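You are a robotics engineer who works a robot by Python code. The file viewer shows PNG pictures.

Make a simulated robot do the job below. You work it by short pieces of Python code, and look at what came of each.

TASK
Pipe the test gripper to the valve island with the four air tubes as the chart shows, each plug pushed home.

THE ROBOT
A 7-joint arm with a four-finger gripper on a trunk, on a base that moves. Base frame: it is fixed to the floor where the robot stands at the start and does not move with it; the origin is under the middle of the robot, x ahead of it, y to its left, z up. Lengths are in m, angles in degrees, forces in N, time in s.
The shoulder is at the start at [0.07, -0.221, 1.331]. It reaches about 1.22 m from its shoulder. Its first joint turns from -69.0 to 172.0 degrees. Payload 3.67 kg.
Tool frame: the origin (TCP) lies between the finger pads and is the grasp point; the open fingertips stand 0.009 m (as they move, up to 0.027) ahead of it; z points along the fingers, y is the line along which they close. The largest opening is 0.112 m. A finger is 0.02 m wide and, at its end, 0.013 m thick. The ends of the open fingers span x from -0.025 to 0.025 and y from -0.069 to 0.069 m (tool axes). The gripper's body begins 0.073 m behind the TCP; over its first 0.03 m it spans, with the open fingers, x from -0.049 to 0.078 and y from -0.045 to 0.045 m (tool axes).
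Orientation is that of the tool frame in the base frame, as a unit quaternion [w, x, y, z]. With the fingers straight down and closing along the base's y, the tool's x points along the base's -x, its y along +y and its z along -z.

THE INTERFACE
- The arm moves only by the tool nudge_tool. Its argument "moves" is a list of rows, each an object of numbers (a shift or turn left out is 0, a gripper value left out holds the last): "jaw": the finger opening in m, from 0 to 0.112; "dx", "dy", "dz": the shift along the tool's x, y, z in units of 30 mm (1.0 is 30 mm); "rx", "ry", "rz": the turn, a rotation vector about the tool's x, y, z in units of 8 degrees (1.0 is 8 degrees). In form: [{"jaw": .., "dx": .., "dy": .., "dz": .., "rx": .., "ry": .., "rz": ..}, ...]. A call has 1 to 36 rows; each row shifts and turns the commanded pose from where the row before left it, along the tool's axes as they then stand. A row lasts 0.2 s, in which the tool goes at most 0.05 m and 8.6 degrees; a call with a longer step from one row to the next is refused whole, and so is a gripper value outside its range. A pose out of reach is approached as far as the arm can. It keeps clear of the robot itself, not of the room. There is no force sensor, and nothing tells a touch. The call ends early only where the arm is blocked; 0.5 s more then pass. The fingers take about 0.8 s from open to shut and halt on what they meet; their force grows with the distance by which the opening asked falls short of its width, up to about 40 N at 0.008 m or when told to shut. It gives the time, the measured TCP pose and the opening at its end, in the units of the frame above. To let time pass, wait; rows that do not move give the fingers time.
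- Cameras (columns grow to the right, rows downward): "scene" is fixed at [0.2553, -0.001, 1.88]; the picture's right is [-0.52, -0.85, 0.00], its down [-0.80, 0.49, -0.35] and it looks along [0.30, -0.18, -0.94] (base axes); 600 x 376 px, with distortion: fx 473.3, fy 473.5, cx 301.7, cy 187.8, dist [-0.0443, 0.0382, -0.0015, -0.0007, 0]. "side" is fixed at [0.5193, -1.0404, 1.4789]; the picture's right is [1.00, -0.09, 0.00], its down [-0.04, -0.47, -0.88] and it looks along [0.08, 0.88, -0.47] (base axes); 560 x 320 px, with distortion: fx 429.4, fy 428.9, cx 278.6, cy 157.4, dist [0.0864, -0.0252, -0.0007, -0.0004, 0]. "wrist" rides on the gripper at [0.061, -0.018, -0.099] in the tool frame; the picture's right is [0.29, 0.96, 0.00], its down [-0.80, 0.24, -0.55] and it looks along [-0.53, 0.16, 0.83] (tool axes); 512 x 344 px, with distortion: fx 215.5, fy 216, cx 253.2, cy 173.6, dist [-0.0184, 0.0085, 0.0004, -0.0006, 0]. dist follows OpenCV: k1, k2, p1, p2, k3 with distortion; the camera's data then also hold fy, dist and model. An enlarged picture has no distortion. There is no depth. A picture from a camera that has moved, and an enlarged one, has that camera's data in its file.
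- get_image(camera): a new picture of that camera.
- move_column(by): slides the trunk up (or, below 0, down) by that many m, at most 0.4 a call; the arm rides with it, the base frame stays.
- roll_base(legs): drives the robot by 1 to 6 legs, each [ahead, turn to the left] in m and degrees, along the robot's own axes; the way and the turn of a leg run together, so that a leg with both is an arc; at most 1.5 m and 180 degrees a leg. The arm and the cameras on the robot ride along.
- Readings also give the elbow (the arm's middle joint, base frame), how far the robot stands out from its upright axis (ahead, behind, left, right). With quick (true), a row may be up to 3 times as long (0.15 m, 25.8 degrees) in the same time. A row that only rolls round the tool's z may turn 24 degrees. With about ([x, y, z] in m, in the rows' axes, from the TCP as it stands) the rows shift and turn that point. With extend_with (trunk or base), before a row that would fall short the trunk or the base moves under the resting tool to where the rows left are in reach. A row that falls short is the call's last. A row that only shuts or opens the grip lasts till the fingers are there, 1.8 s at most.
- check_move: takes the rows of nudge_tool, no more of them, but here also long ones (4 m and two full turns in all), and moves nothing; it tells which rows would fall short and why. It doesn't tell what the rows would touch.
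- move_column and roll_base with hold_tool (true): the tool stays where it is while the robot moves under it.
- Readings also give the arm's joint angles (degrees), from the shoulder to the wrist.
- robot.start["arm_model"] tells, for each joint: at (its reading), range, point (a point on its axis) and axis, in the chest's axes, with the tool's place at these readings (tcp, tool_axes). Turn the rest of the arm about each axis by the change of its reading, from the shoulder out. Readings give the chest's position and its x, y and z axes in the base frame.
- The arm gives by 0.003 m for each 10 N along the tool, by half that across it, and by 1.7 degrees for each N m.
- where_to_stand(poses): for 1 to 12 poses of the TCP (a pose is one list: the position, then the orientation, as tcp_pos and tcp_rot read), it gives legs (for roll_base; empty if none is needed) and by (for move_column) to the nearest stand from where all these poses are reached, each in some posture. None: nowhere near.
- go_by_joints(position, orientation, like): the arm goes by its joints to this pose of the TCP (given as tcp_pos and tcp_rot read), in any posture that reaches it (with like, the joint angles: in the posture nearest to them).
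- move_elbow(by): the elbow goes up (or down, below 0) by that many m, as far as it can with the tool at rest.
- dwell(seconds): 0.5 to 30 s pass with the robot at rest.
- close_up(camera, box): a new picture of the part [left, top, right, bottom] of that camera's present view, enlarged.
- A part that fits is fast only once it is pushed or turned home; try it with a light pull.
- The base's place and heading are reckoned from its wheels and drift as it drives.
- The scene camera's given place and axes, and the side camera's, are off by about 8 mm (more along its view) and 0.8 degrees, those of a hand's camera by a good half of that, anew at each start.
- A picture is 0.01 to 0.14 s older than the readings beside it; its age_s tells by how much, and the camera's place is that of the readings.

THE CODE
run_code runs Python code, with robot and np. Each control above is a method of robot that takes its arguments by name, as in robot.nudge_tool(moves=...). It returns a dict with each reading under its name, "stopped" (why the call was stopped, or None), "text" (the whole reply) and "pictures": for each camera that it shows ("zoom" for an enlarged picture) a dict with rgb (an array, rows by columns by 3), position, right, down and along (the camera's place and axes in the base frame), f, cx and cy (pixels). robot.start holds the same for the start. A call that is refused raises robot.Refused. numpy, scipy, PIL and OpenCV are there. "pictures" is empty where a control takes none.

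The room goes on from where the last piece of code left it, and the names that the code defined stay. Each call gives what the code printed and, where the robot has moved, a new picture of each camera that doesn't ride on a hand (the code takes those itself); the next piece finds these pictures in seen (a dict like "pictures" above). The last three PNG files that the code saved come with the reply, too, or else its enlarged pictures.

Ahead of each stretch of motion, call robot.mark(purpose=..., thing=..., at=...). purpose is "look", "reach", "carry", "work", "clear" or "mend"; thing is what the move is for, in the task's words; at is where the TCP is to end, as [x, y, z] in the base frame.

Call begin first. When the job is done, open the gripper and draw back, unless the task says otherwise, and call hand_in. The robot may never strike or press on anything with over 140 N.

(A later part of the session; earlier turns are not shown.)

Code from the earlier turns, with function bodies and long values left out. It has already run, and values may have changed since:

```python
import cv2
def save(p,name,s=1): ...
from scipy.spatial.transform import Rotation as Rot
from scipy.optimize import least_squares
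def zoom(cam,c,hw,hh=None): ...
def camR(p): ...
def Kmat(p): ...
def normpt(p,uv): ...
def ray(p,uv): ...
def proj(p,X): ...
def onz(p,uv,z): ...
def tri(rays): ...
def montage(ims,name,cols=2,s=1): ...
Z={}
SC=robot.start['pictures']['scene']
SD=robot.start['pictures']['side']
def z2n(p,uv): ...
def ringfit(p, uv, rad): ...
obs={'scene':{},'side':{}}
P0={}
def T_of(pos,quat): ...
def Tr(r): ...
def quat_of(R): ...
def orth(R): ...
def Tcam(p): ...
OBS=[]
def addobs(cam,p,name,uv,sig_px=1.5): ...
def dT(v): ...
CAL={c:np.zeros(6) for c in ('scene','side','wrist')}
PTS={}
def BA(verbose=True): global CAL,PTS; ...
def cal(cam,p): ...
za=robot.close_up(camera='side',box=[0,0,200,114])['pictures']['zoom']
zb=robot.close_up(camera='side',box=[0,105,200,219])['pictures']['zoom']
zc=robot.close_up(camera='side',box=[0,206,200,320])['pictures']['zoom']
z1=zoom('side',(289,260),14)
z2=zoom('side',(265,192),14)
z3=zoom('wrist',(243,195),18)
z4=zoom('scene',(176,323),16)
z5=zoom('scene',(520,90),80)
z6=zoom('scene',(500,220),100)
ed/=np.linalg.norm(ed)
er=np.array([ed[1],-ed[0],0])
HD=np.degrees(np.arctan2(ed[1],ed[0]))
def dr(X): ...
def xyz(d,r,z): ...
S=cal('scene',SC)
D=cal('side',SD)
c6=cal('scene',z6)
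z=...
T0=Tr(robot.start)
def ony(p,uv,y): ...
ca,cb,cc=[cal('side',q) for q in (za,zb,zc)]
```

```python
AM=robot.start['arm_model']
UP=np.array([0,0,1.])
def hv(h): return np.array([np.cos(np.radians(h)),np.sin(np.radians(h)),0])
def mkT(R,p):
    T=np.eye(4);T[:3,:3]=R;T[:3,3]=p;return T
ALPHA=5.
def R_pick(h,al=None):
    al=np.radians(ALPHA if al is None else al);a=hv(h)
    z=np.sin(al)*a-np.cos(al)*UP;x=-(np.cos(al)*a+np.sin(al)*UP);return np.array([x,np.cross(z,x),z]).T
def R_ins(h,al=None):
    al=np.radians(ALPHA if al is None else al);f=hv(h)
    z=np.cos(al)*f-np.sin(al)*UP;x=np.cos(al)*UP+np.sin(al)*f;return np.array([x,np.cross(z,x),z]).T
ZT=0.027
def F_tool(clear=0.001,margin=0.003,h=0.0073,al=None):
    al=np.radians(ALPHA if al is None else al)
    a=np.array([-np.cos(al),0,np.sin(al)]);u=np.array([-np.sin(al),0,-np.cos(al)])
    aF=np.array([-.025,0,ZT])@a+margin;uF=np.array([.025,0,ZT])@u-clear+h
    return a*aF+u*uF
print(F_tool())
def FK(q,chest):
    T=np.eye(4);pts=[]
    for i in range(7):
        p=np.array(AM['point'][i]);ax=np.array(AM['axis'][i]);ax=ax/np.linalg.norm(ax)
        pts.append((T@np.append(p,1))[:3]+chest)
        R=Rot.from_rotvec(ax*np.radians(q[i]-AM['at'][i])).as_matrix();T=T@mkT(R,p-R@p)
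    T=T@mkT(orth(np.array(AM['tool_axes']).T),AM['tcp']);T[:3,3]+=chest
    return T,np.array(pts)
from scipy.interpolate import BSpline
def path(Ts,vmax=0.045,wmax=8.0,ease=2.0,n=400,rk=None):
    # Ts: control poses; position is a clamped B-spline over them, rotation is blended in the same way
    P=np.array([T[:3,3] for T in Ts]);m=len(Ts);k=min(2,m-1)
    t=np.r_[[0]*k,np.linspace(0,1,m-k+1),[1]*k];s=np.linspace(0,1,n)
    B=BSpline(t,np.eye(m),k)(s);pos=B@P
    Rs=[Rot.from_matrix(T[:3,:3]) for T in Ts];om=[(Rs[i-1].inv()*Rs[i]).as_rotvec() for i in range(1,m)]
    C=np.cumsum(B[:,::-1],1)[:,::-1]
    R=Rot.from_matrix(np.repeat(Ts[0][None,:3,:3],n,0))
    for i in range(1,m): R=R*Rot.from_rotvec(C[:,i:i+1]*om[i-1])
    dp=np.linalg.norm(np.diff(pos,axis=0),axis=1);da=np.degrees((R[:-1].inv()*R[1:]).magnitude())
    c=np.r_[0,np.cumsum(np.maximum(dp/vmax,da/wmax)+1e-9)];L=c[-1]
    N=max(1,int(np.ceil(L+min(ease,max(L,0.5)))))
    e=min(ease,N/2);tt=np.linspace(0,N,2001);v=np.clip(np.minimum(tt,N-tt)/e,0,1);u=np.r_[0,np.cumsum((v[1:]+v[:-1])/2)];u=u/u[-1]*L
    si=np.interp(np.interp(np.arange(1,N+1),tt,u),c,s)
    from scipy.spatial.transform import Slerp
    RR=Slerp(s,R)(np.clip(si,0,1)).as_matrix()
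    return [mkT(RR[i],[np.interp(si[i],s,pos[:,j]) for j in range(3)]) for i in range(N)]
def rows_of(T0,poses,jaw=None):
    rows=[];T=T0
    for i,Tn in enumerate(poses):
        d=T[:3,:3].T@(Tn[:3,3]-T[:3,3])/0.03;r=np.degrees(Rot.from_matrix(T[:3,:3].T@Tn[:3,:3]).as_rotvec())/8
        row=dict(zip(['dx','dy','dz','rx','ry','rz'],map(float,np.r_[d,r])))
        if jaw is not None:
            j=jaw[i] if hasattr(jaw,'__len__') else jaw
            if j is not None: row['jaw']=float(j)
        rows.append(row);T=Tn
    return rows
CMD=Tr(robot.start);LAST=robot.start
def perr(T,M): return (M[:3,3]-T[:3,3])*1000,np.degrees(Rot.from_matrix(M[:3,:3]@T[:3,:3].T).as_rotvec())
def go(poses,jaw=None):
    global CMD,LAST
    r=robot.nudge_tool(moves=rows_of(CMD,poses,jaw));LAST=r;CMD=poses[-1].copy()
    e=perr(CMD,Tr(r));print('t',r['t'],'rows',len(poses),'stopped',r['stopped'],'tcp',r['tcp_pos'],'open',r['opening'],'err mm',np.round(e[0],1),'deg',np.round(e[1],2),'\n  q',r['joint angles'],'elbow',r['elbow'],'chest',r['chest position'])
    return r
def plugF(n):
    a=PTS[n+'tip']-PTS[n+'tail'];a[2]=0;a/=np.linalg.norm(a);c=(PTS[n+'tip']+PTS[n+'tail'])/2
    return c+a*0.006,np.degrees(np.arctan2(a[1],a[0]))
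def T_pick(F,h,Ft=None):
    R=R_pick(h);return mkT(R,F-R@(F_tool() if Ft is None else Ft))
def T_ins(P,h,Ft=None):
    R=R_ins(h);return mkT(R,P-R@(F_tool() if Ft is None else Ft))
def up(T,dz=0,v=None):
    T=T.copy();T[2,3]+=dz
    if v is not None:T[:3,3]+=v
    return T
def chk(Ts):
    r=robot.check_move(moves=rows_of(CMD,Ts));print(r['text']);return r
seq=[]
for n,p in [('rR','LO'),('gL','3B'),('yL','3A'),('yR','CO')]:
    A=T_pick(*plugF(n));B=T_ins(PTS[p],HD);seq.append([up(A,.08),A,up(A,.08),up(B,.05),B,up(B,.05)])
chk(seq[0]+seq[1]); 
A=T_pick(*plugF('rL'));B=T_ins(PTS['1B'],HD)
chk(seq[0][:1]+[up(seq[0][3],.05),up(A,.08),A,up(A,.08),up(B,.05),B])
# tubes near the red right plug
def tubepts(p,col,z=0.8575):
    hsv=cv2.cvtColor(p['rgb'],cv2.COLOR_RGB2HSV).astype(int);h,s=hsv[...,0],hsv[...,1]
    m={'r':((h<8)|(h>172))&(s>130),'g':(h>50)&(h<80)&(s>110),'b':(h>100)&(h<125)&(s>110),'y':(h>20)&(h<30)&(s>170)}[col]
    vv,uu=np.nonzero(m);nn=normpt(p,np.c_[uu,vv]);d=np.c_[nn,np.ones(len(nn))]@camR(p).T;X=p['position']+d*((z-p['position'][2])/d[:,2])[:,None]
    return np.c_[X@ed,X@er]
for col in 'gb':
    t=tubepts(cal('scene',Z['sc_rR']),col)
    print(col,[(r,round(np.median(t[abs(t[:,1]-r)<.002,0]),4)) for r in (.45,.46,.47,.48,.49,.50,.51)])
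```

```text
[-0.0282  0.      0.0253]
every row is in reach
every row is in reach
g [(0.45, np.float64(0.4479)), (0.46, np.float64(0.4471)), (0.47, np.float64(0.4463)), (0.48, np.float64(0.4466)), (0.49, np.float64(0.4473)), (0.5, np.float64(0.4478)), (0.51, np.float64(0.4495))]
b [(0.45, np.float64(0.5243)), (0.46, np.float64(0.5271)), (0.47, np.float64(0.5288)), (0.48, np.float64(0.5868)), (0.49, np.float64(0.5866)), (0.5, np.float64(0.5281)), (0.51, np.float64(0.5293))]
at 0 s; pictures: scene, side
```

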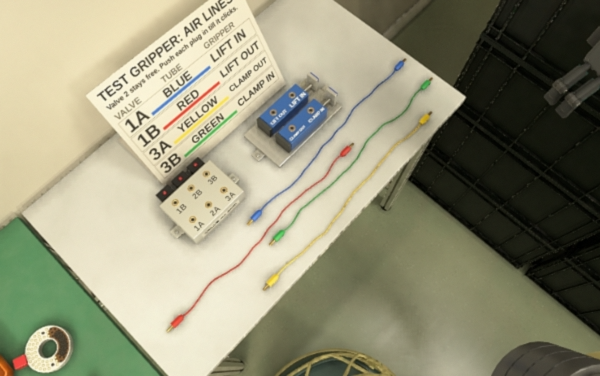

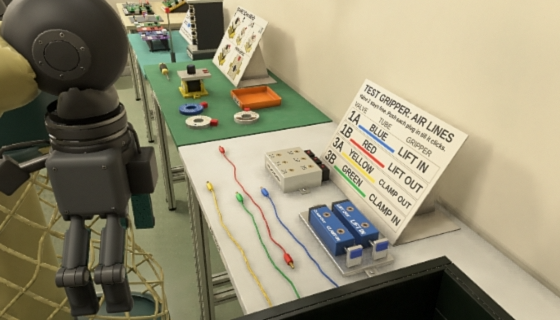

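```python
W0=robot.get_image(camera='wrist')['pictures']['wrist']
TWC=np.linalg.inv(Tr(robot.start))@Tcam(W0);print(TWC)
za=zoom('wrist',(120,130),100);zb=zoom('wrist',(400,200),100)
def draw(p,pts,col=(255,0,255),s=2,lines=False,im=None):
    if im is None: im=cv2.resize(p['rgb'],None,fx=s,fy=s,interpolation=cv2.INTER_CUBIC)
    uv=(proj(p,np.array(pts))+.5)*s-.5
    for i,u in enumerate(uv):
        if np.abs(u).max()>1e4: continue
        if lines:
            if i: cv2.line(im,tuple(np.round(uv[i-1]*16).astype(int)),tuple(np.round(u*16).astype(int)),col,1,cv2.LINE_AA,4)
        else: cv2.drawMarker(im,tuple(np.round(u).astype(int)),col,cv2.MARKER_CROSS,9,1)
    return im
def tp(T,pts): return np.atleast_2d(pts)@T[:3,:3].T+T[:3,3]
tips=[[x,y,.009] for x in(-.025,-.005,.005,.025) for y in(-.056,.056)]
save(draw(za,tp(Tr(robot.start),tips)),'a.png');save(draw(zb,tp(Tr(robot.start),tips)),'b.png')
Z['f0a']=za;Z['f0b']=zb
```

```text
[[ 0.2876 -0.7971 -0.531   0.0621]
 [ 0.9577  0.2393  0.1596 -0.0181]
 [-0.0001 -0.5544  0.8322 -0.1001]
 [ 0.      0.      0.      1.    ]]
at 0 s; pictures: a.png, b.png
```

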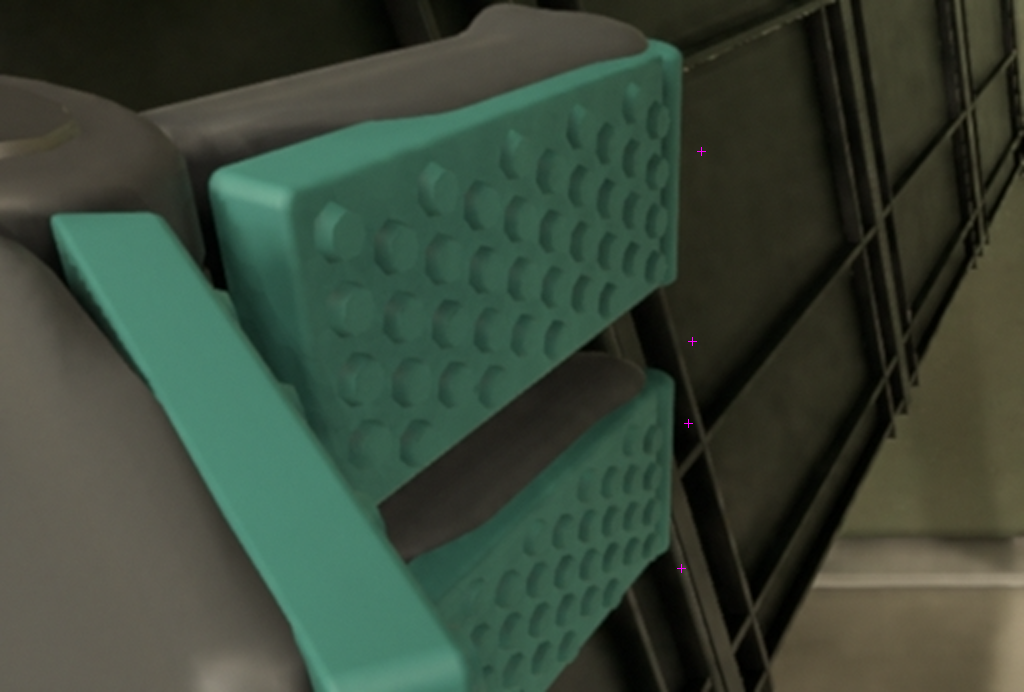

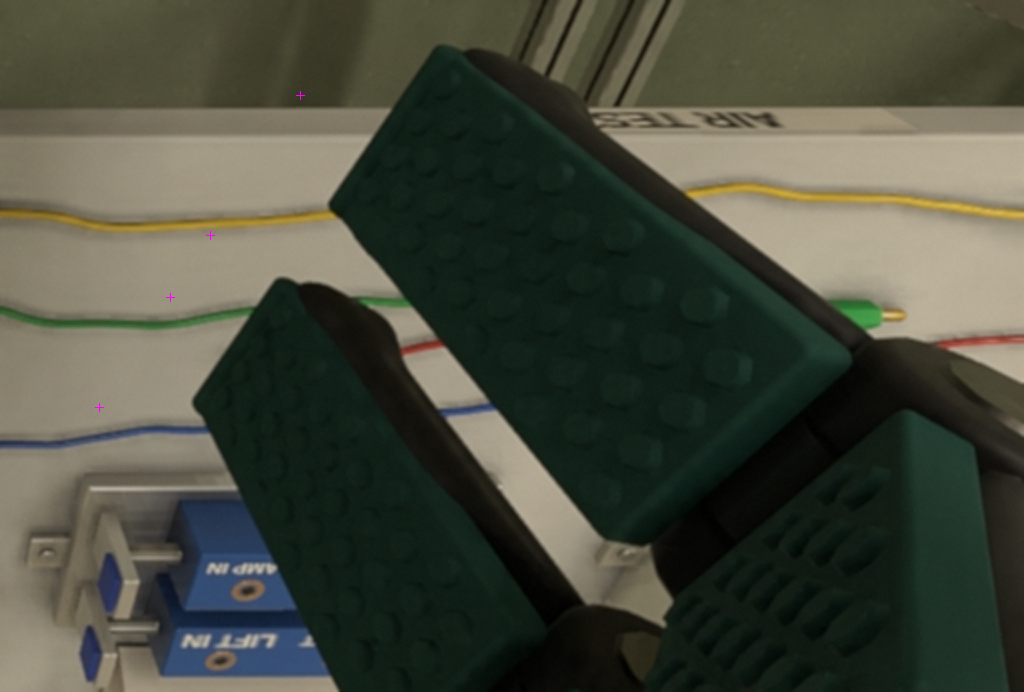

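```python
fo=[(Z['f0a'],(680,45),(.025,-1)),(Z['f0a'],(674,280),(.005,-1)),(Z['f0a'],(672,373),(-.005,-1)),(Z['f0a'],(668,553),(-.025,-1)),
    (Z['f0b'],(440,43),(.025,1)),(Z['f0b'],(329,205),(.005,1)),(Z['f0b'],(280,277),(-.005,1)),(Z['f0b'],(193,403),(-.025,1))]
def fres(v,fo=fo,hw=.056,zt=.009):
    T=TWC@dT(v);r=[]
    for p,uv,(x,s) in fo:
        c=(np.array([x,s*hw,zt])-T[:3,3])@T[:3,:3];r+=list((c[:2]/c[2]-z2n(p,(np.array(uv)+.5)/2-.5))*p['f']*2)
    return np.array(r)
s=least_squares(fres,np.zeros(6),x_scale=.01);print(s.x[:3]*1000,np.degrees(s.x[3:]),np.round(s.fun,1));print(TWC@dT(s.x))
for p,uv,(x,sg) in fo:
    o,d=ray(p,(np.array(uv)+.5)/2-.5);Ti=np.linalg.inv(Tr(robot.start));o=tp(Ti,o)[0];d=Ti[:3,:3]@d
    print(x,sg,o+d*(sg*.056-o[1])/d[1],o+d*(.009-o[2])/d[2])
```

```text
[-6.7201  2.9557 16.2836] [0.14   0.2497 0.7468] [ 1.6  0.5  0.4 -0.8 -0.7  5.2 -2.  -4.1  1.7 -2.2 -0.5  0.5 -0.8  0.2 -0.6  0.5]
[[ 0.2795 -0.8021 -0.5278  0.0492]
 [ 0.9601  0.2272  0.1632 -0.0212]
 [-0.011  -0.5523  0.8336 -0.0882]
 [ 0.      0.      0.      1.    ]]
0.025 -1 [ 0.0355 -0.056   0.0028] [ 0.0339 -0.0583  0.009 ]
0.005 -1 [ 0.0138 -0.056   0.0035] [ 0.0112 -0.058   0.009 ]
-0.005 -1 [ 0.0035 -0.056   0.0039] [ 0.0006 -0.0579  0.009 ]
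-0.025 -1 [-0.0199 -0.056   0.0048] [-0.0233 -0.0575  0.009 ]
0.025 1 [ 0.0386  0.056  -0.0053] [0.035  0.0672 0.009 ]
0.005 1 [ 0.0196  0.056  -0.0057] [0.013  0.0675 0.009 ]
-0.005 1 [ 0.01    0.056  -0.0059] [0.0018 0.0677 0.009 ]
-0.025 1 [-0.0091  0.056  -0.0062] [-0.0206  0.068   0.009 ]
at 0 s; pictures: none, as the robot has not moved
```

```python
TWC=mkT(orth(TWC[:3,:3]),[.061,-.018,-.099]);TWC0=TWC.copy()
POSES={0:Tr(robot.start)}
# observations: (cam, pose index or None, name, normalised uv, sigma); names with '@' ride with the tool
OB=[(c,0 if c=='wrist' else None,n,uv,s) for c,T,n,uv,s in OBS]
TOOLP={}
for i,(p,uv,(x,sg)) in enumerate(fo):
    n='@open%d'%i;TOOLP[n]=(np.array([x,sg*.056,.009]),.001);OB.append(('wrist',0,n,z2n(p,(np.array(uv)+.5)/2-.5),2/p['f']))
def ob(cam,k,p,name,uv,sig=1.5): OB.append((cam,k,name,z2n(p,uv),sig/p['f']))
# wrist ball in side view
zz=robot.close_up(camera='side',box=[0,0,200,114])['pictures']['zoom']
uvs=np.array([(20,110),(421,150),(380,20),(45,40),(390,260)])/1.2
dirs=np.array([np.append(z2n(zz,u),1) for u in uvs]);dirs/=np.linalg.norm(dirs,axis=1)[:,None]
c=np.linalg.lstsq(dirs,np.ones(len(dirs)),rcond=None)[0];print('ball half angle',np.degrees(np.arccos(1/np.linalg.norm(c))),dirs@c)
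TOOLP['@ball']=(np.array([0,0,-.2215]),.0015);OB.append(('side',0,'@ball',c[:2]/c[2],3/zz['f']))
TNOM={'scene':Tcam(SC),'side':Tcam(SD),'wrist':TWC}
DP={}
GROUPS=[([n for n in PTS if n.endswith('tip') or n.endswith('tail')],.0007),(['1A','2A','3A','1B','2B','3B'],.0001),(['LO','LI','CO','CI'],.0001)]
def BA(show=('1A','1B','3A','3B','LO','LI','CO','CI')):
    global CAL,PTS,DP,SDV
    names=sorted({o[2] for o in OB}); idx={n:i for i,n in enumerate(names)};ks=sorted(POSES);ki={k:i for i,k in enumerate(ks)};nk=len(ks);o0=18+6*nk
    X0=[]
    for n in names:
        if n in PTS: X0.append(PTS[n])
        elif n in TOOLP: X0.append(TOOLP[n][0])
        else:
            cam,k,_,uv,_=[o for o in OB if o[2]==n][0];T=TNOM[cam]@dT(CAL[cam])
            if cam=='wrist':T=POSES[k]@T
            d=T[:3,:3]@np.array([*uv,1]);X0.append(T[:3,3]+d*(0.88-T[2,3])/d[2])
    cams=['scene','side','wrist']
    sig={'scene':[.006,.006,.015]+[np.radians(.55)]*3,'side':[.006,.006,.015]+[np.radians(.55)]*3,'wrist':[.004,.004,.010]+[np.radians(.35)]*3}
    def res(x,ret=False):
        C={c:TNOM[c]@dT(x[6*i:6*i+6]) for i,c in enumerate(cams)};X=x[o0:].reshape(-1,3);r=[]
        PP={k:POSES[k]@dT(x[18+6*i:24+6*i]) for k,i in ki.items()};WW={k:PP[k]@C['wrist'] for k in ks}
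        for cam,k,n,uv,s in OB:
            TT=WW[k] if cam=='wrist' else C[cam];P=X[idx[n]]
            if n[0]=='@': P=PP[k][:3,:3]@P+PP[k][:3,3]
            c=(P-TT[:3,3])@TT[:3,:3]; r+=[(c[0]/c[2]-uv[0])/s,(c[1]/c[2]-uv[1])/s]
        if ret: return np.array(r).reshape(-1,2)
        for i,c in enumerate(cams): r+=list(x[6*i:6*i+6]/sig[c])
        r+=list(x[18:o0]/np.tile([.0005]*3+[np.radians(.12)]*3,nk))
        for n,(P,s) in TOOLP.items():
            if n in idx: r+=list((X[idx[n]]-P)/s)
        for grp,s in GROUPS:
            zz=np.array([X[idx[n],2] for n in grp if n in idx]); r+=list((zz-zz.mean())/s)
        return np.array(r)
    x0=np.concatenate([CAL[c] for c in cams]+[DP.get(k,np.zeros(6)) for k in ks]+[np.ravel(X0)])
    s=least_squares(res,x0,x_scale=0.01,loss='soft_l1',f_scale=2,max_nfev=40)
    sd=np.sqrt(np.diag(np.linalg.pinv(s.jac.T@s.jac)))
    CAL={c:s.x[6*i:6*i+6] for i,c in enumerate(cams)};PTS.update({n:s.x[o0+3*i:o0+3+3*i] for n,i in idx.items()});DP={k:s.x[18+6*i:24+6*i] for k,i in ki.items()}
    for c in cams: print(c,np.round(CAL[c][:3]*1000,1),np.round(np.degrees(CAL[c][3:]),2))
    for n in show: i=idx[n];print(n,PTS[n],np.round(sd[o0+3*i:o0+3+3*i]*1000,1))
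    print('dp',{k:(np.round(v[:3]*1000,1).tolist(),np.round(np.degrees(v[3:]),2).tolist()) for k,v in DP.items()})
    rr=res(s.x,True);print('rms',np.sqrt((rr**2).mean()),[(OB[i][:3],np.round(rr[i],1)) for i in range(len(rr)) if np.abs(rr[i]).max()>2.2])
def cal(cam,p,T=None):
    TT=TNOM[cam]@dT(CAL[cam])
    if cam=='wrist': TT=(Tr(LAST) if T is None else T)@TT
    q=dict(p);q['position']=TT[:3,3];q['right']=TT[:3,0];q['down']=TT[:3,1];q['along']=TT[:3,2];return q
BA(('1B','LO','rRtip','rRtail'))
```

```text
ball half angle 6.296234996371847 [0.9998 1.0004 0.9997 1.0003 0.9998]
scene [1.9 1.5 9.6] [ 0.04  0.25 -0.56]
side [3.3 4.1 5.2] [-0.15  0.45  0.  ]
wrist [-5.4  2.1 14.5] [-0.17 -0.2   0.38]
1B [0.6791 0.0554 0.8981] [4.7 7.3 4.6]
LO [ 0.7653 -0.238   0.8973] [4.9 4.6 4.6]
rRtip [ 0.6171 -0.3715  0.8539] [3.6 3.2 5.1]
rRtail [ 0.6048 -0.3291  0.8549] [3.5 3.6 5.1]
dp {0: ([0.0, 0.0, -0.0], [0.0, -0.01, 0.02])}
rms 0.23366593771752928 []
at 0 s; pictures: 061_zoom.png
```

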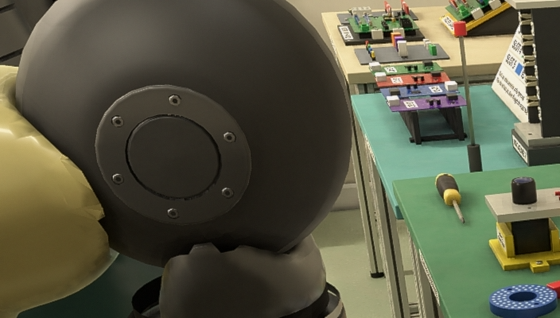

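```python
F,h=plugF('rR');A=T_pick(F,h);H=up(A,.06)
mid=mkT(A[:3,:3],A[:3,3]+[0,0,.17])
ps=path([CMD,mid,H]);N=len(ps)
robot.mark(purpose='reach',thing='red tube, right plug',at=A[:3,3].tolist())
r=go(ps,[max(.028,.112-(i+1)*.012) for i in range(N)])
POSES[1]=Tr(r)
w=robot.get_image(camera='wrist')['pictures']['wrist'];W1=w
save(draw(cal('wrist',w),[PTS[n] for n in PTS if n[0]!='@']),'a.png')
```

```text
t 3.1 rows 13 stopped None tcp [0.6018, -0.3247, 0.94] open 0.0273 err mm [-2.4  2.3  2.8] deg [-0.4   0.01  0.09] 
  q [90.9, 63.5, 67.5, 120.5, 75.0, 75.0, -46.5] elbow [0.3314, -0.6708, 1.3224] chest [0.0008, -0.0016, 1.3307]
at 3 s; pictures: scene, side, a.png
```

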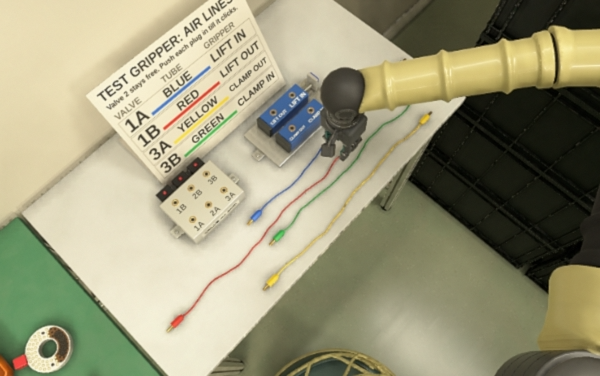

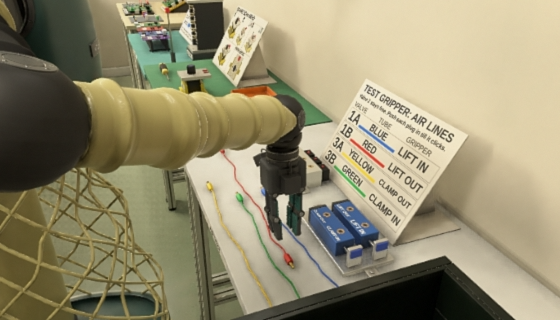

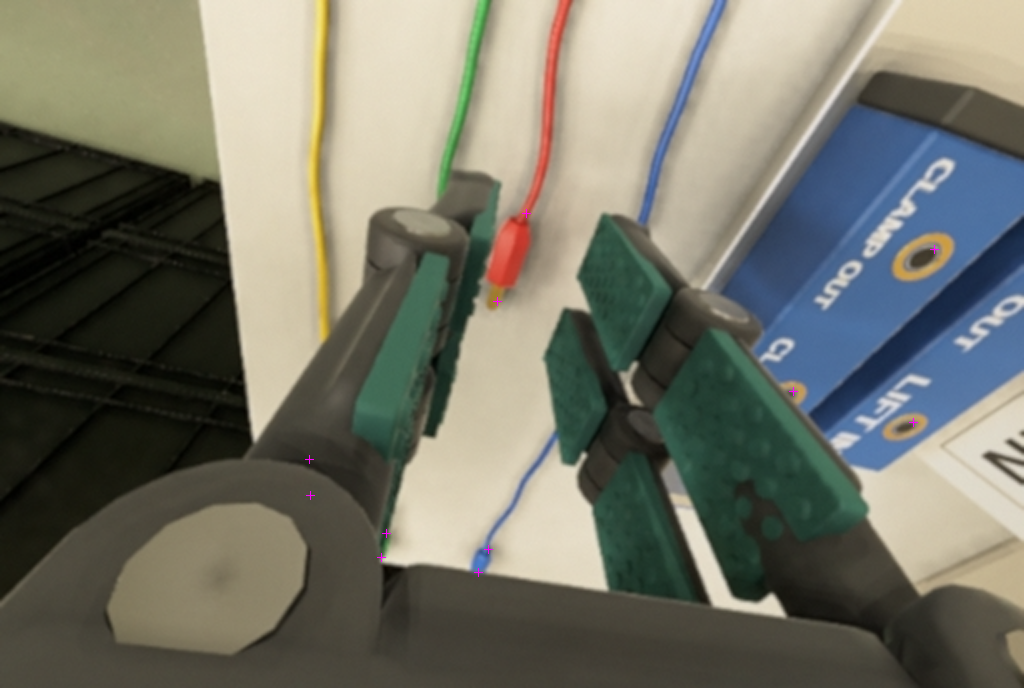

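```python
g=robot.get_image(camera='wrist');print(g['text']);print(g.keys())
w=g['pictures']['wrist'];print(np.linalg.inv(Tr(LAST))@Tcam(w));print(np.linalg.inv(Tr(robot.start))@Tcam(W0))
a=zoom('wrist',(260,140),50);b=zoom('wrist',(440,170),72);c=zoom('wrist',(245,255),50);d=zoom('wrist',(260,190),70)
montage([a,b,c,d],'a.png',2,1.5);Z['w1']=[a,b,c,d]
e=zoom('side',(288,235),55);f=zoom('scene',(342,140),45);Z['e1']=[e,f]
save(e,'b.png',2);save(f,'c.png',2)
```

```text
taken
dict_keys(['stopped', 'text', 'taken', 'pictures'])
[[ 0.2902 -0.7981 -0.528   0.0606]
 [ 0.957   0.2423  0.1597 -0.0179]
 [ 0.0005 -0.5516  0.8341 -0.0993]
 [ 0.      0.      0.      1.    ]]
[[ 0.2876 -0.7971 -0.531   0.0621]
 [ 0.9577  0.2393  0.1596 -0.0181]
 [-0.0001 -0.5544  0.8322 -0.1001]
 [ 0.      0.      0.      1.    ]]
at 3 s; pictures: a.png, b.png, c.png
```

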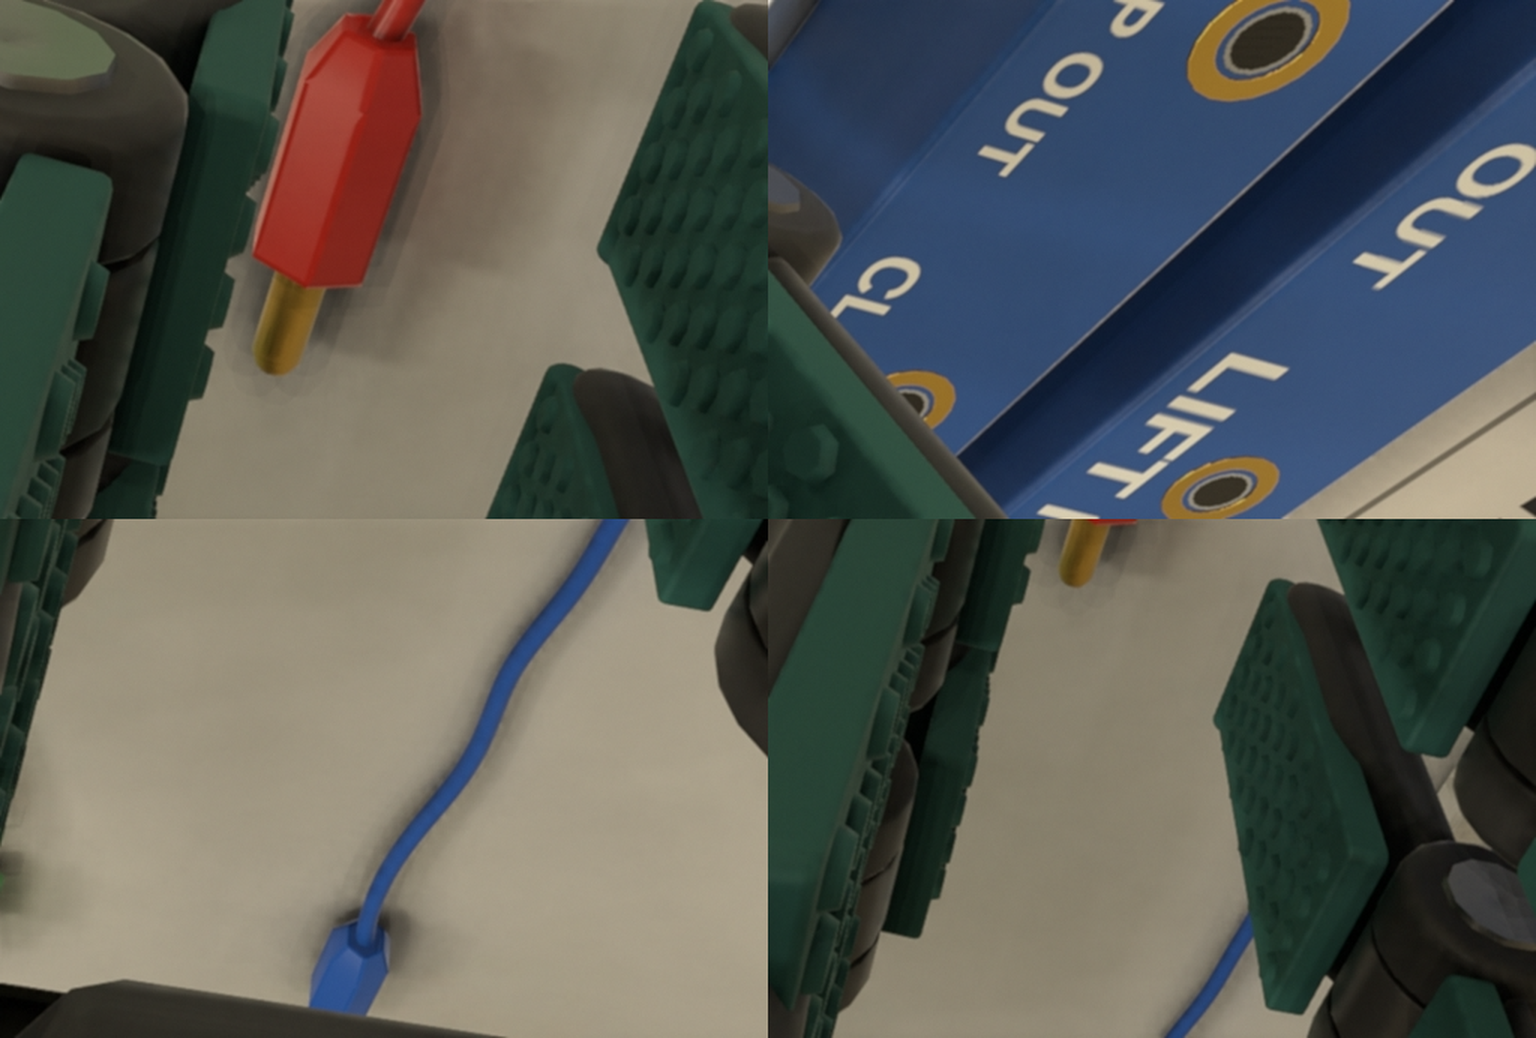

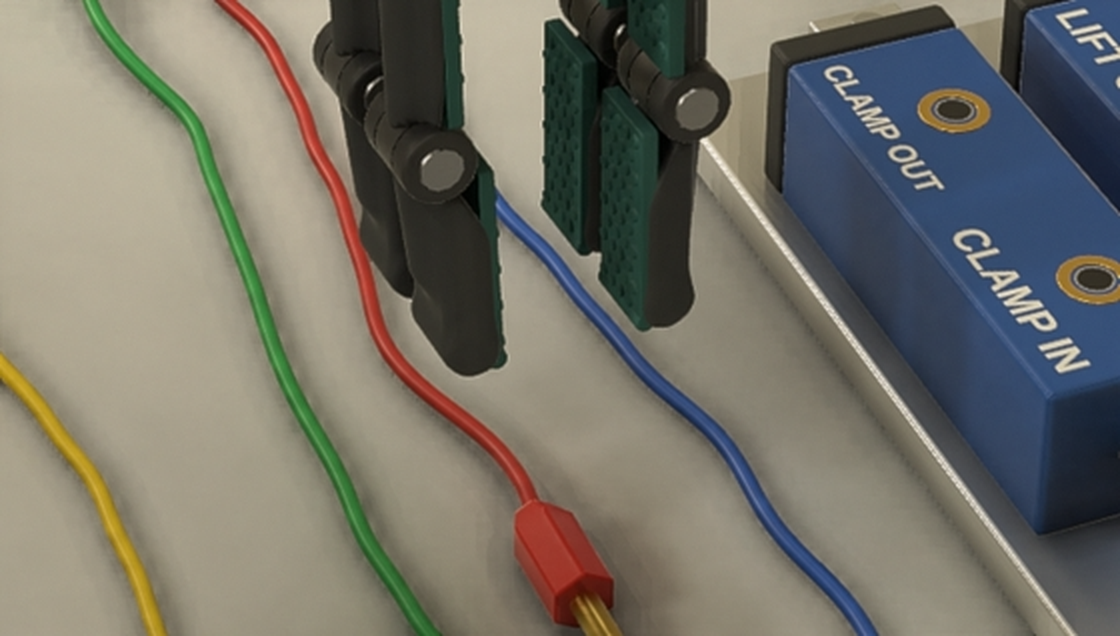

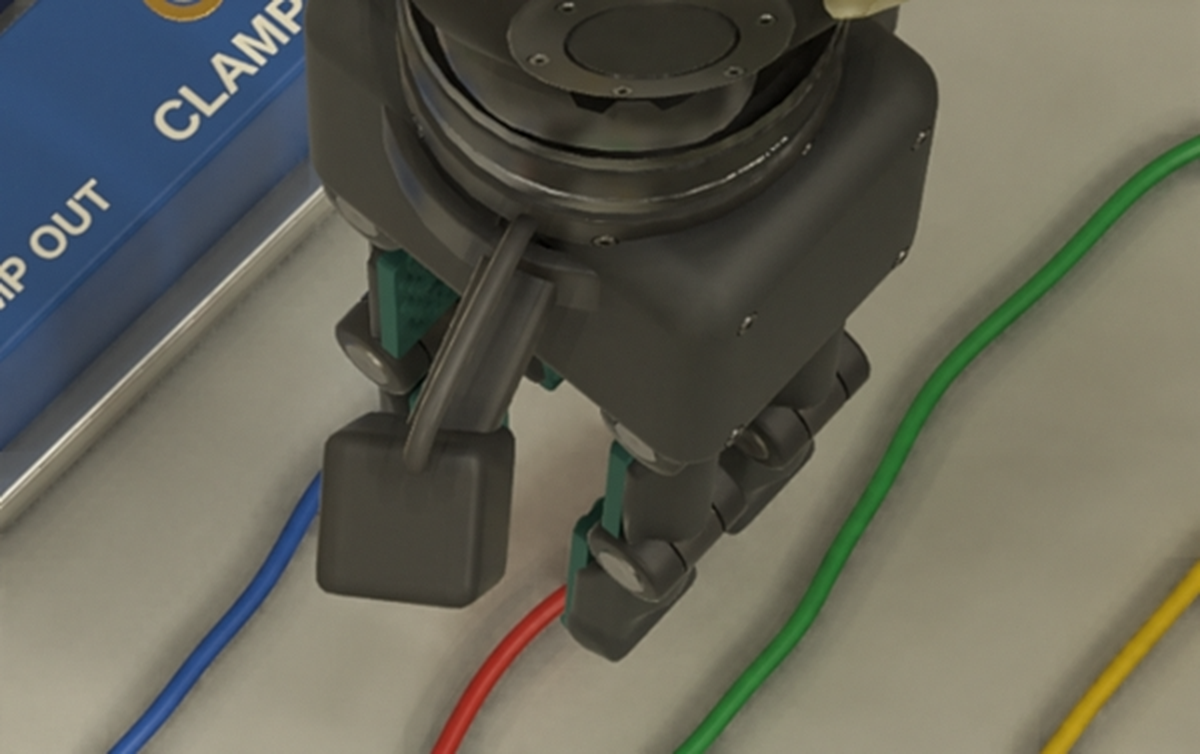

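```python
def avgpose(r,w):
    T1=Tr(r);T2=Tcam(w)@np.linalg.inv(TWC0)
    return T1,T2
print(perr(*avgpose(robot.start,W0)),perr(*avgpose(LAST,w)))
a,b,c,d=Z['w1'];e,f=Z['e1']
def px(u,v,s=1.,ox=0,oy=0): return (np.array([u-ox,v-oy])+.5)/s-.5
ob('wrist',1,a,'rRtip',px(273,364,1.5),3);ob('wrist',1,a,'rRtail',px(384,35,1.5),3)
ob('wrist',1,b,'CO',px(1268,37,1.5,768),1);ob('wrist',1,b,'LI',px(1221,492,1.5,768),1);ob('wrist',1,b,'CI',px(908,403,1.5,768),2)
ob('wrist',1,c,'bRtail',px(366,938,1.5,0,519),3)
for i,(x,wp,wu,su) in enumerate([(.025,a,px(702,2,1.5),px(543,203,2)),(.005,a,px(598,250,1.5),px(580,252,2)),(-.005,a,px(550,364,1.5),px(599,281,2)),(-.025,d,px(1214,720,1.5,768,519),px(640,327,2))]):
    n='@p28_%d'%i;TOOLP[n]=(np.array([x,.0142,.025]),np.array([.0007,.0007,.004]));ob('wrist',1,wp,n,wu,3);ob('side',1,e,n,su,1.5)
# knuckle pins
kn={'@kA':('side',e,px(441,170,2),(-.026,-.026,-.016)),'@kB':('side',e,px(696,106,2),(-.026,.026,-.016)),'@kC':('scene',f,px(621,568,2),(.026,-.026,-.016)),'@kD':('scene',f,px(365,360,2),(.026,.026,-.016))}
for n,(cam,p,uv,P) in kn.items(): TOOLP[n]=(np.array(P),.004);ob(cam,1,p,n,uv,1.5)
ob('wrist',1,W1,'@kC',px(422,222,2),1);ob('wrist',1,W1,'@kD',px(726,310,2),1)
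BA(('1B','LO','rRtip','rRtail','@p28_0','@p28_1','@p28_2','@p28_3','@kA','@kB','@kC','@kD'))
```

```text
(array([-1.1   , -0.102 ,  1.1362]), array([ 0., -0., -0.])) (array([0.1104, 0.0434, 0.0759]), array([0.1414, 0.149 , 0.1453]))
scene [ 5.6  0.3 15.2] [ 0.06  0.26 -0.54]
side [2.5 3.9 7. ] [-0.21  0.45  0.06]
wrist [-5.   2.2 14.3] [-0.09 -0.33  0.4 ]
1B [0.6775 0.0499 0.8996] [1.4 1.4 1.1]
LO [ 0.7631 -0.2417  0.8989] [0.9 0.9 1. ]
rRtip [ 0.6158 -0.3744  0.856 ] [0.7 0.8 1.1]
rRtail [ 0.6037 -0.3322  0.8571] [0.7 0.7 1.1]
@p28_0 [0.0248 0.0141 0.0267] [0.4 0.4 1. ]
@p28_1 [0.0051 0.0142 0.0273] [0.4 0.4 0.9]
@p28_2 [-0.0053  0.0142  0.0278] [0.4 0.4 0.9]
@p28_3 [-0.0251  0.0143  0.0272] [0.5 0.4 0.9]
@kA [-0.024  -0.0263 -0.019 ] [3.4 1.4 2.3]
@kB [-0.0243  0.0276 -0.0201] [3.4 1.6 2.3]
@kC [ 0.026  -0.0269 -0.0207] [0.8 0.4 2.2]
@kD [ 0.026   0.0275 -0.0212] [0.8 1.2 1.9]
dp {0: ([-0.0, 0.0, -0.1], [-0.03, -0.03, 0.0]), 1: ([0.0, -0.0, 0.0], [0.05, 0.02, 0.03])}
rms 0.35611812445998375 [(('wrist', 1, 'CI'), array([-2.5,  1.2]))]
at 3 s; pictures: none, as the robot has not moved
```

```python
CMD=POSES[1]@dT(DP[1])
F,h=plugF('rR');print(F,h);F[2]=0.8568;A=T_pick(F,h)
robot.mark(purpose='reach',thing='red tube, right plug',at=A[:3,3].tolist())
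r=go(path([CMD,up(A,.03),A],vmax=.02))
POSES[2]=Tr(r)
def plugmodel(T,Ft,al=None,a=None):
    al=np.radians(ALPHA if al is None else al)
    if a is None: a=np.array([-np.cos(al),0,np.sin(al)])
    return tp(T,[Ft+a*.016,Ft,Ft-a*.022,Ft-a*.028])
a=zoom('wrist',(265,175),70);e=zoom('side',(288,255),30);f=zoom('scene',(345,152),35);Z['p2']=[a,e,f]
pm=plugmodel(Tr(r),F_tool())
save(draw(cal('wrist',a),pm),'a.png');save(draw(cal('side',e),pm),'b.png');save(draw(cal('scene',f),pm),'c.png')
```

```text
[ 0.6114 -0.3591  0.8565] -74.08564309759791
t 4.5 rows 6 stopped None tcp [0.6055, -0.3315, 0.8789] open 0.0273 err mm [ 2.4 -1.5 -0.7] deg [ 0.26 -0.08  0.12] 
  q [85.6, 62.3, 66.4, 116.9, 70.9, 69.9, -46.3] elbow [0.3384, -0.6677, 1.2976] chest [-0.0001, -0.0011, 1.3336]
at 5 s; pictures: scene, side, a.png, b.png, c.png
```

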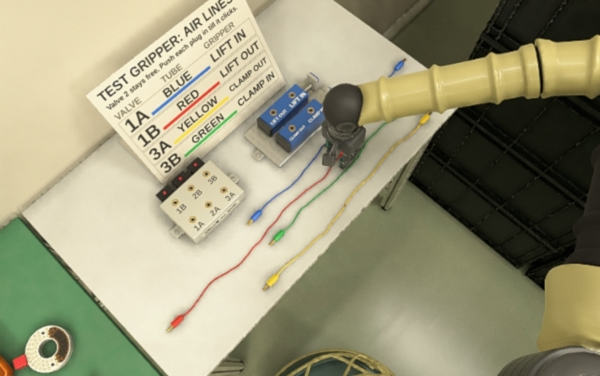

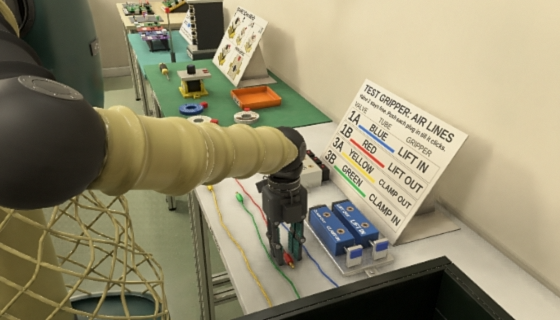

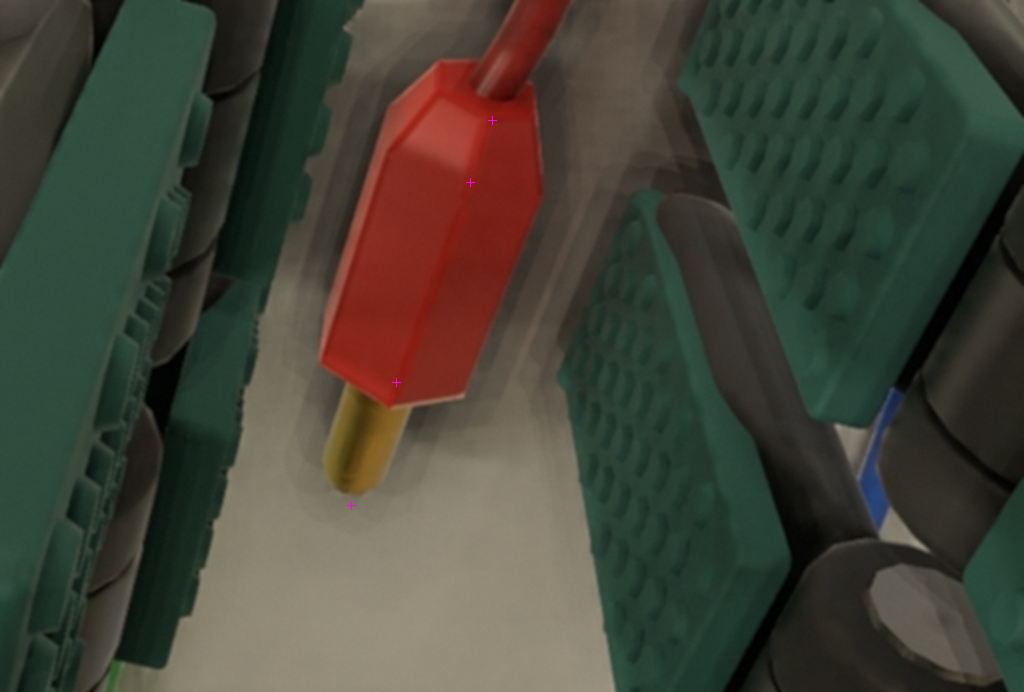

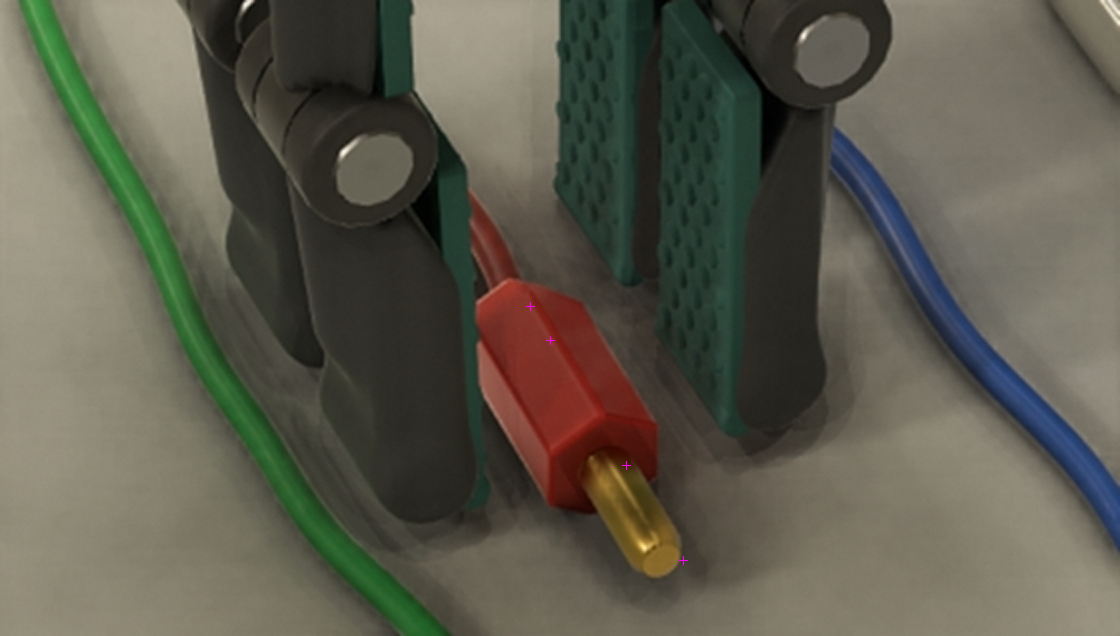

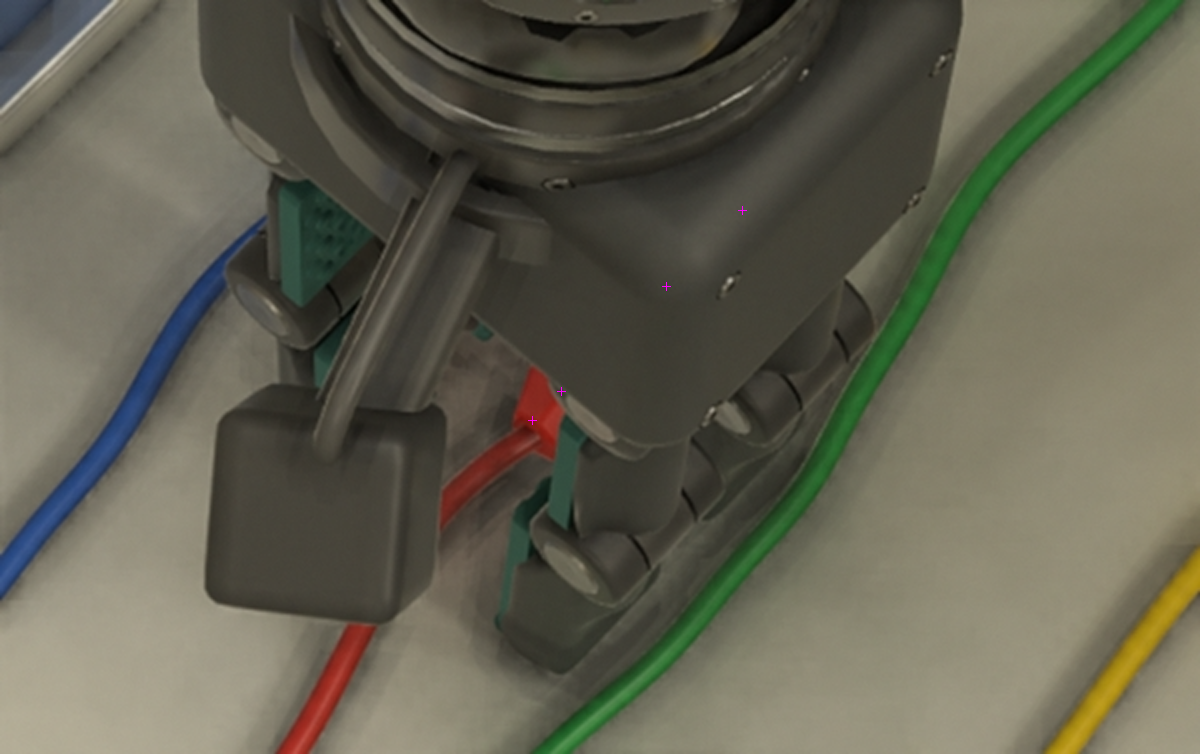

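```python
a,e,f=Z['p2']
ob('wrist',2,a,'rRtip',px(352,480,2),3);ob('wrist',2,a,'rRtail',px(497,88,2),3)
for i,su in enumerate([(555,192),(622,283),(658,335),(730,435)]): ob('side',2,e,'@p28_%d'%i,px(*su,2),2)
ob('wrist',2,a,'@p28_1',px(680,82,2),2);ob('wrist',2,a,'@p28_2',px(640,192,2),2);ob('wrist',2,a,'@p28_3',px(558,378,2),2)
ob('side',2,e,'@kA',px(374,168,2));ob('side',2,e,'@kB',px(832,50,2));ob('scene',2,f,'@kC',px(574,567,2));ob('scene',2,f,'@kD',px(266,311,2))
ob('side',2,e,'rRtip',px(660,560,2),1.5)
BA(('LO','rRtip','rRtail','@p28_0','@p28_3'))
T2=POSES[2]@dT(DP[2]);print(tp(np.linalg.inv(T2),[PTS['rRtip'],PTS['rRtail']]),'want',plugmodel(np.eye(4),F_tool())[[0,3]])
print('tips',tp(T2,[PTS['@p28_%d'%i] for i in range(4)]))
w=robot.get_image(camera='wrist')['pictures']['wrist'];print(perr(*avgpose(LAST,w)))
```

```text
scene [ 6.2  1.4 14.3] [ 0.11  0.19 -0.52]
side [2.5 3.5 6.6] [-0.23  0.47  0.05]
wrist [-5.1  2.1 14.3] [-0.1  -0.31  0.41]
LO [ 0.7637 -0.2412  0.8987] [0.8 0.8 0.9]
rRtip [ 0.6164 -0.3744  0.8551] [0.5 0.6 0.9]
rRtail [ 0.6042 -0.3316  0.8565] [0.6 0.6 1. ]
@p28_0 [0.0247 0.0141 0.0272] [0.4 0.4 0.8]
@p28_3 [-0.0252  0.0143  0.0274] [0.4 0.3 0.8]
dp {0: ([-0.0, 0.0, -0.1], [-0.02, -0.04, 0.01]), 1: ([0.4, 0.4, 0.2], [0.02, 0.06, 0.03]), 2: ([-0.3, -0.5, -0.1], [0.01, -0.02, -0.01])}
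rms 0.3801937752935944 [(('wrist', 1, 'CI'), array([-2.5,  1.2]))]
[[-0.0417 -0.001   0.0275]
 [ 0.0024 -0.0008  0.0224]] want [[-0.0441  0.      0.0267]
 [-0.0003  0.      0.0229]]
tips [[ 0.6126 -0.3065  0.8499]
 [ 0.618  -0.3253  0.8515]
 [ 0.621  -0.3352  0.852 ]
 [ 0.6265 -0.3543  0.8539]]
(array([ 0.0785, -0.4396,  0.622 ]), array([-0.0255, -0.0537, -0.0058]))
at 5 s; pictures: none, as the robot has not moved
```

```python
robot.mark(purpose='reach',thing='red tube, right plug',at=A[:3,3].tolist())
B=up(CMD,0.0005,-hv(h)*.0025+CMD[:3,1]*-.001)
r=go([B,B],[.028,0.0])
POSES[3]=Tr(r)
a=zoom('wrist',(265,175),70);e=zoom('side',(288,255),30);Z['p3']=[a,e]
pm=plugmodel(Tr(r),F_tool())
save(draw(cal('wrist',a),pm),'a.png');save(draw(cal('side',e),pm),'b.png')
```

```text
t 5.4 rows 2 stopped None tcp [0.6029, -0.3277, 0.8788] open 0.0152 err mm [ 1.4  0.2 -1.3] deg [0.31 0.18 0.18] 
  q [85.6, 62.1, 66.3, 117.0, 71.1, 69.9, -46.2] elbow [0.3395, -0.6667, 1.2989] chest [0.0001, -0.001, 1.3333]
at 5 s; pictures: scene, side, a.png, b.png
```

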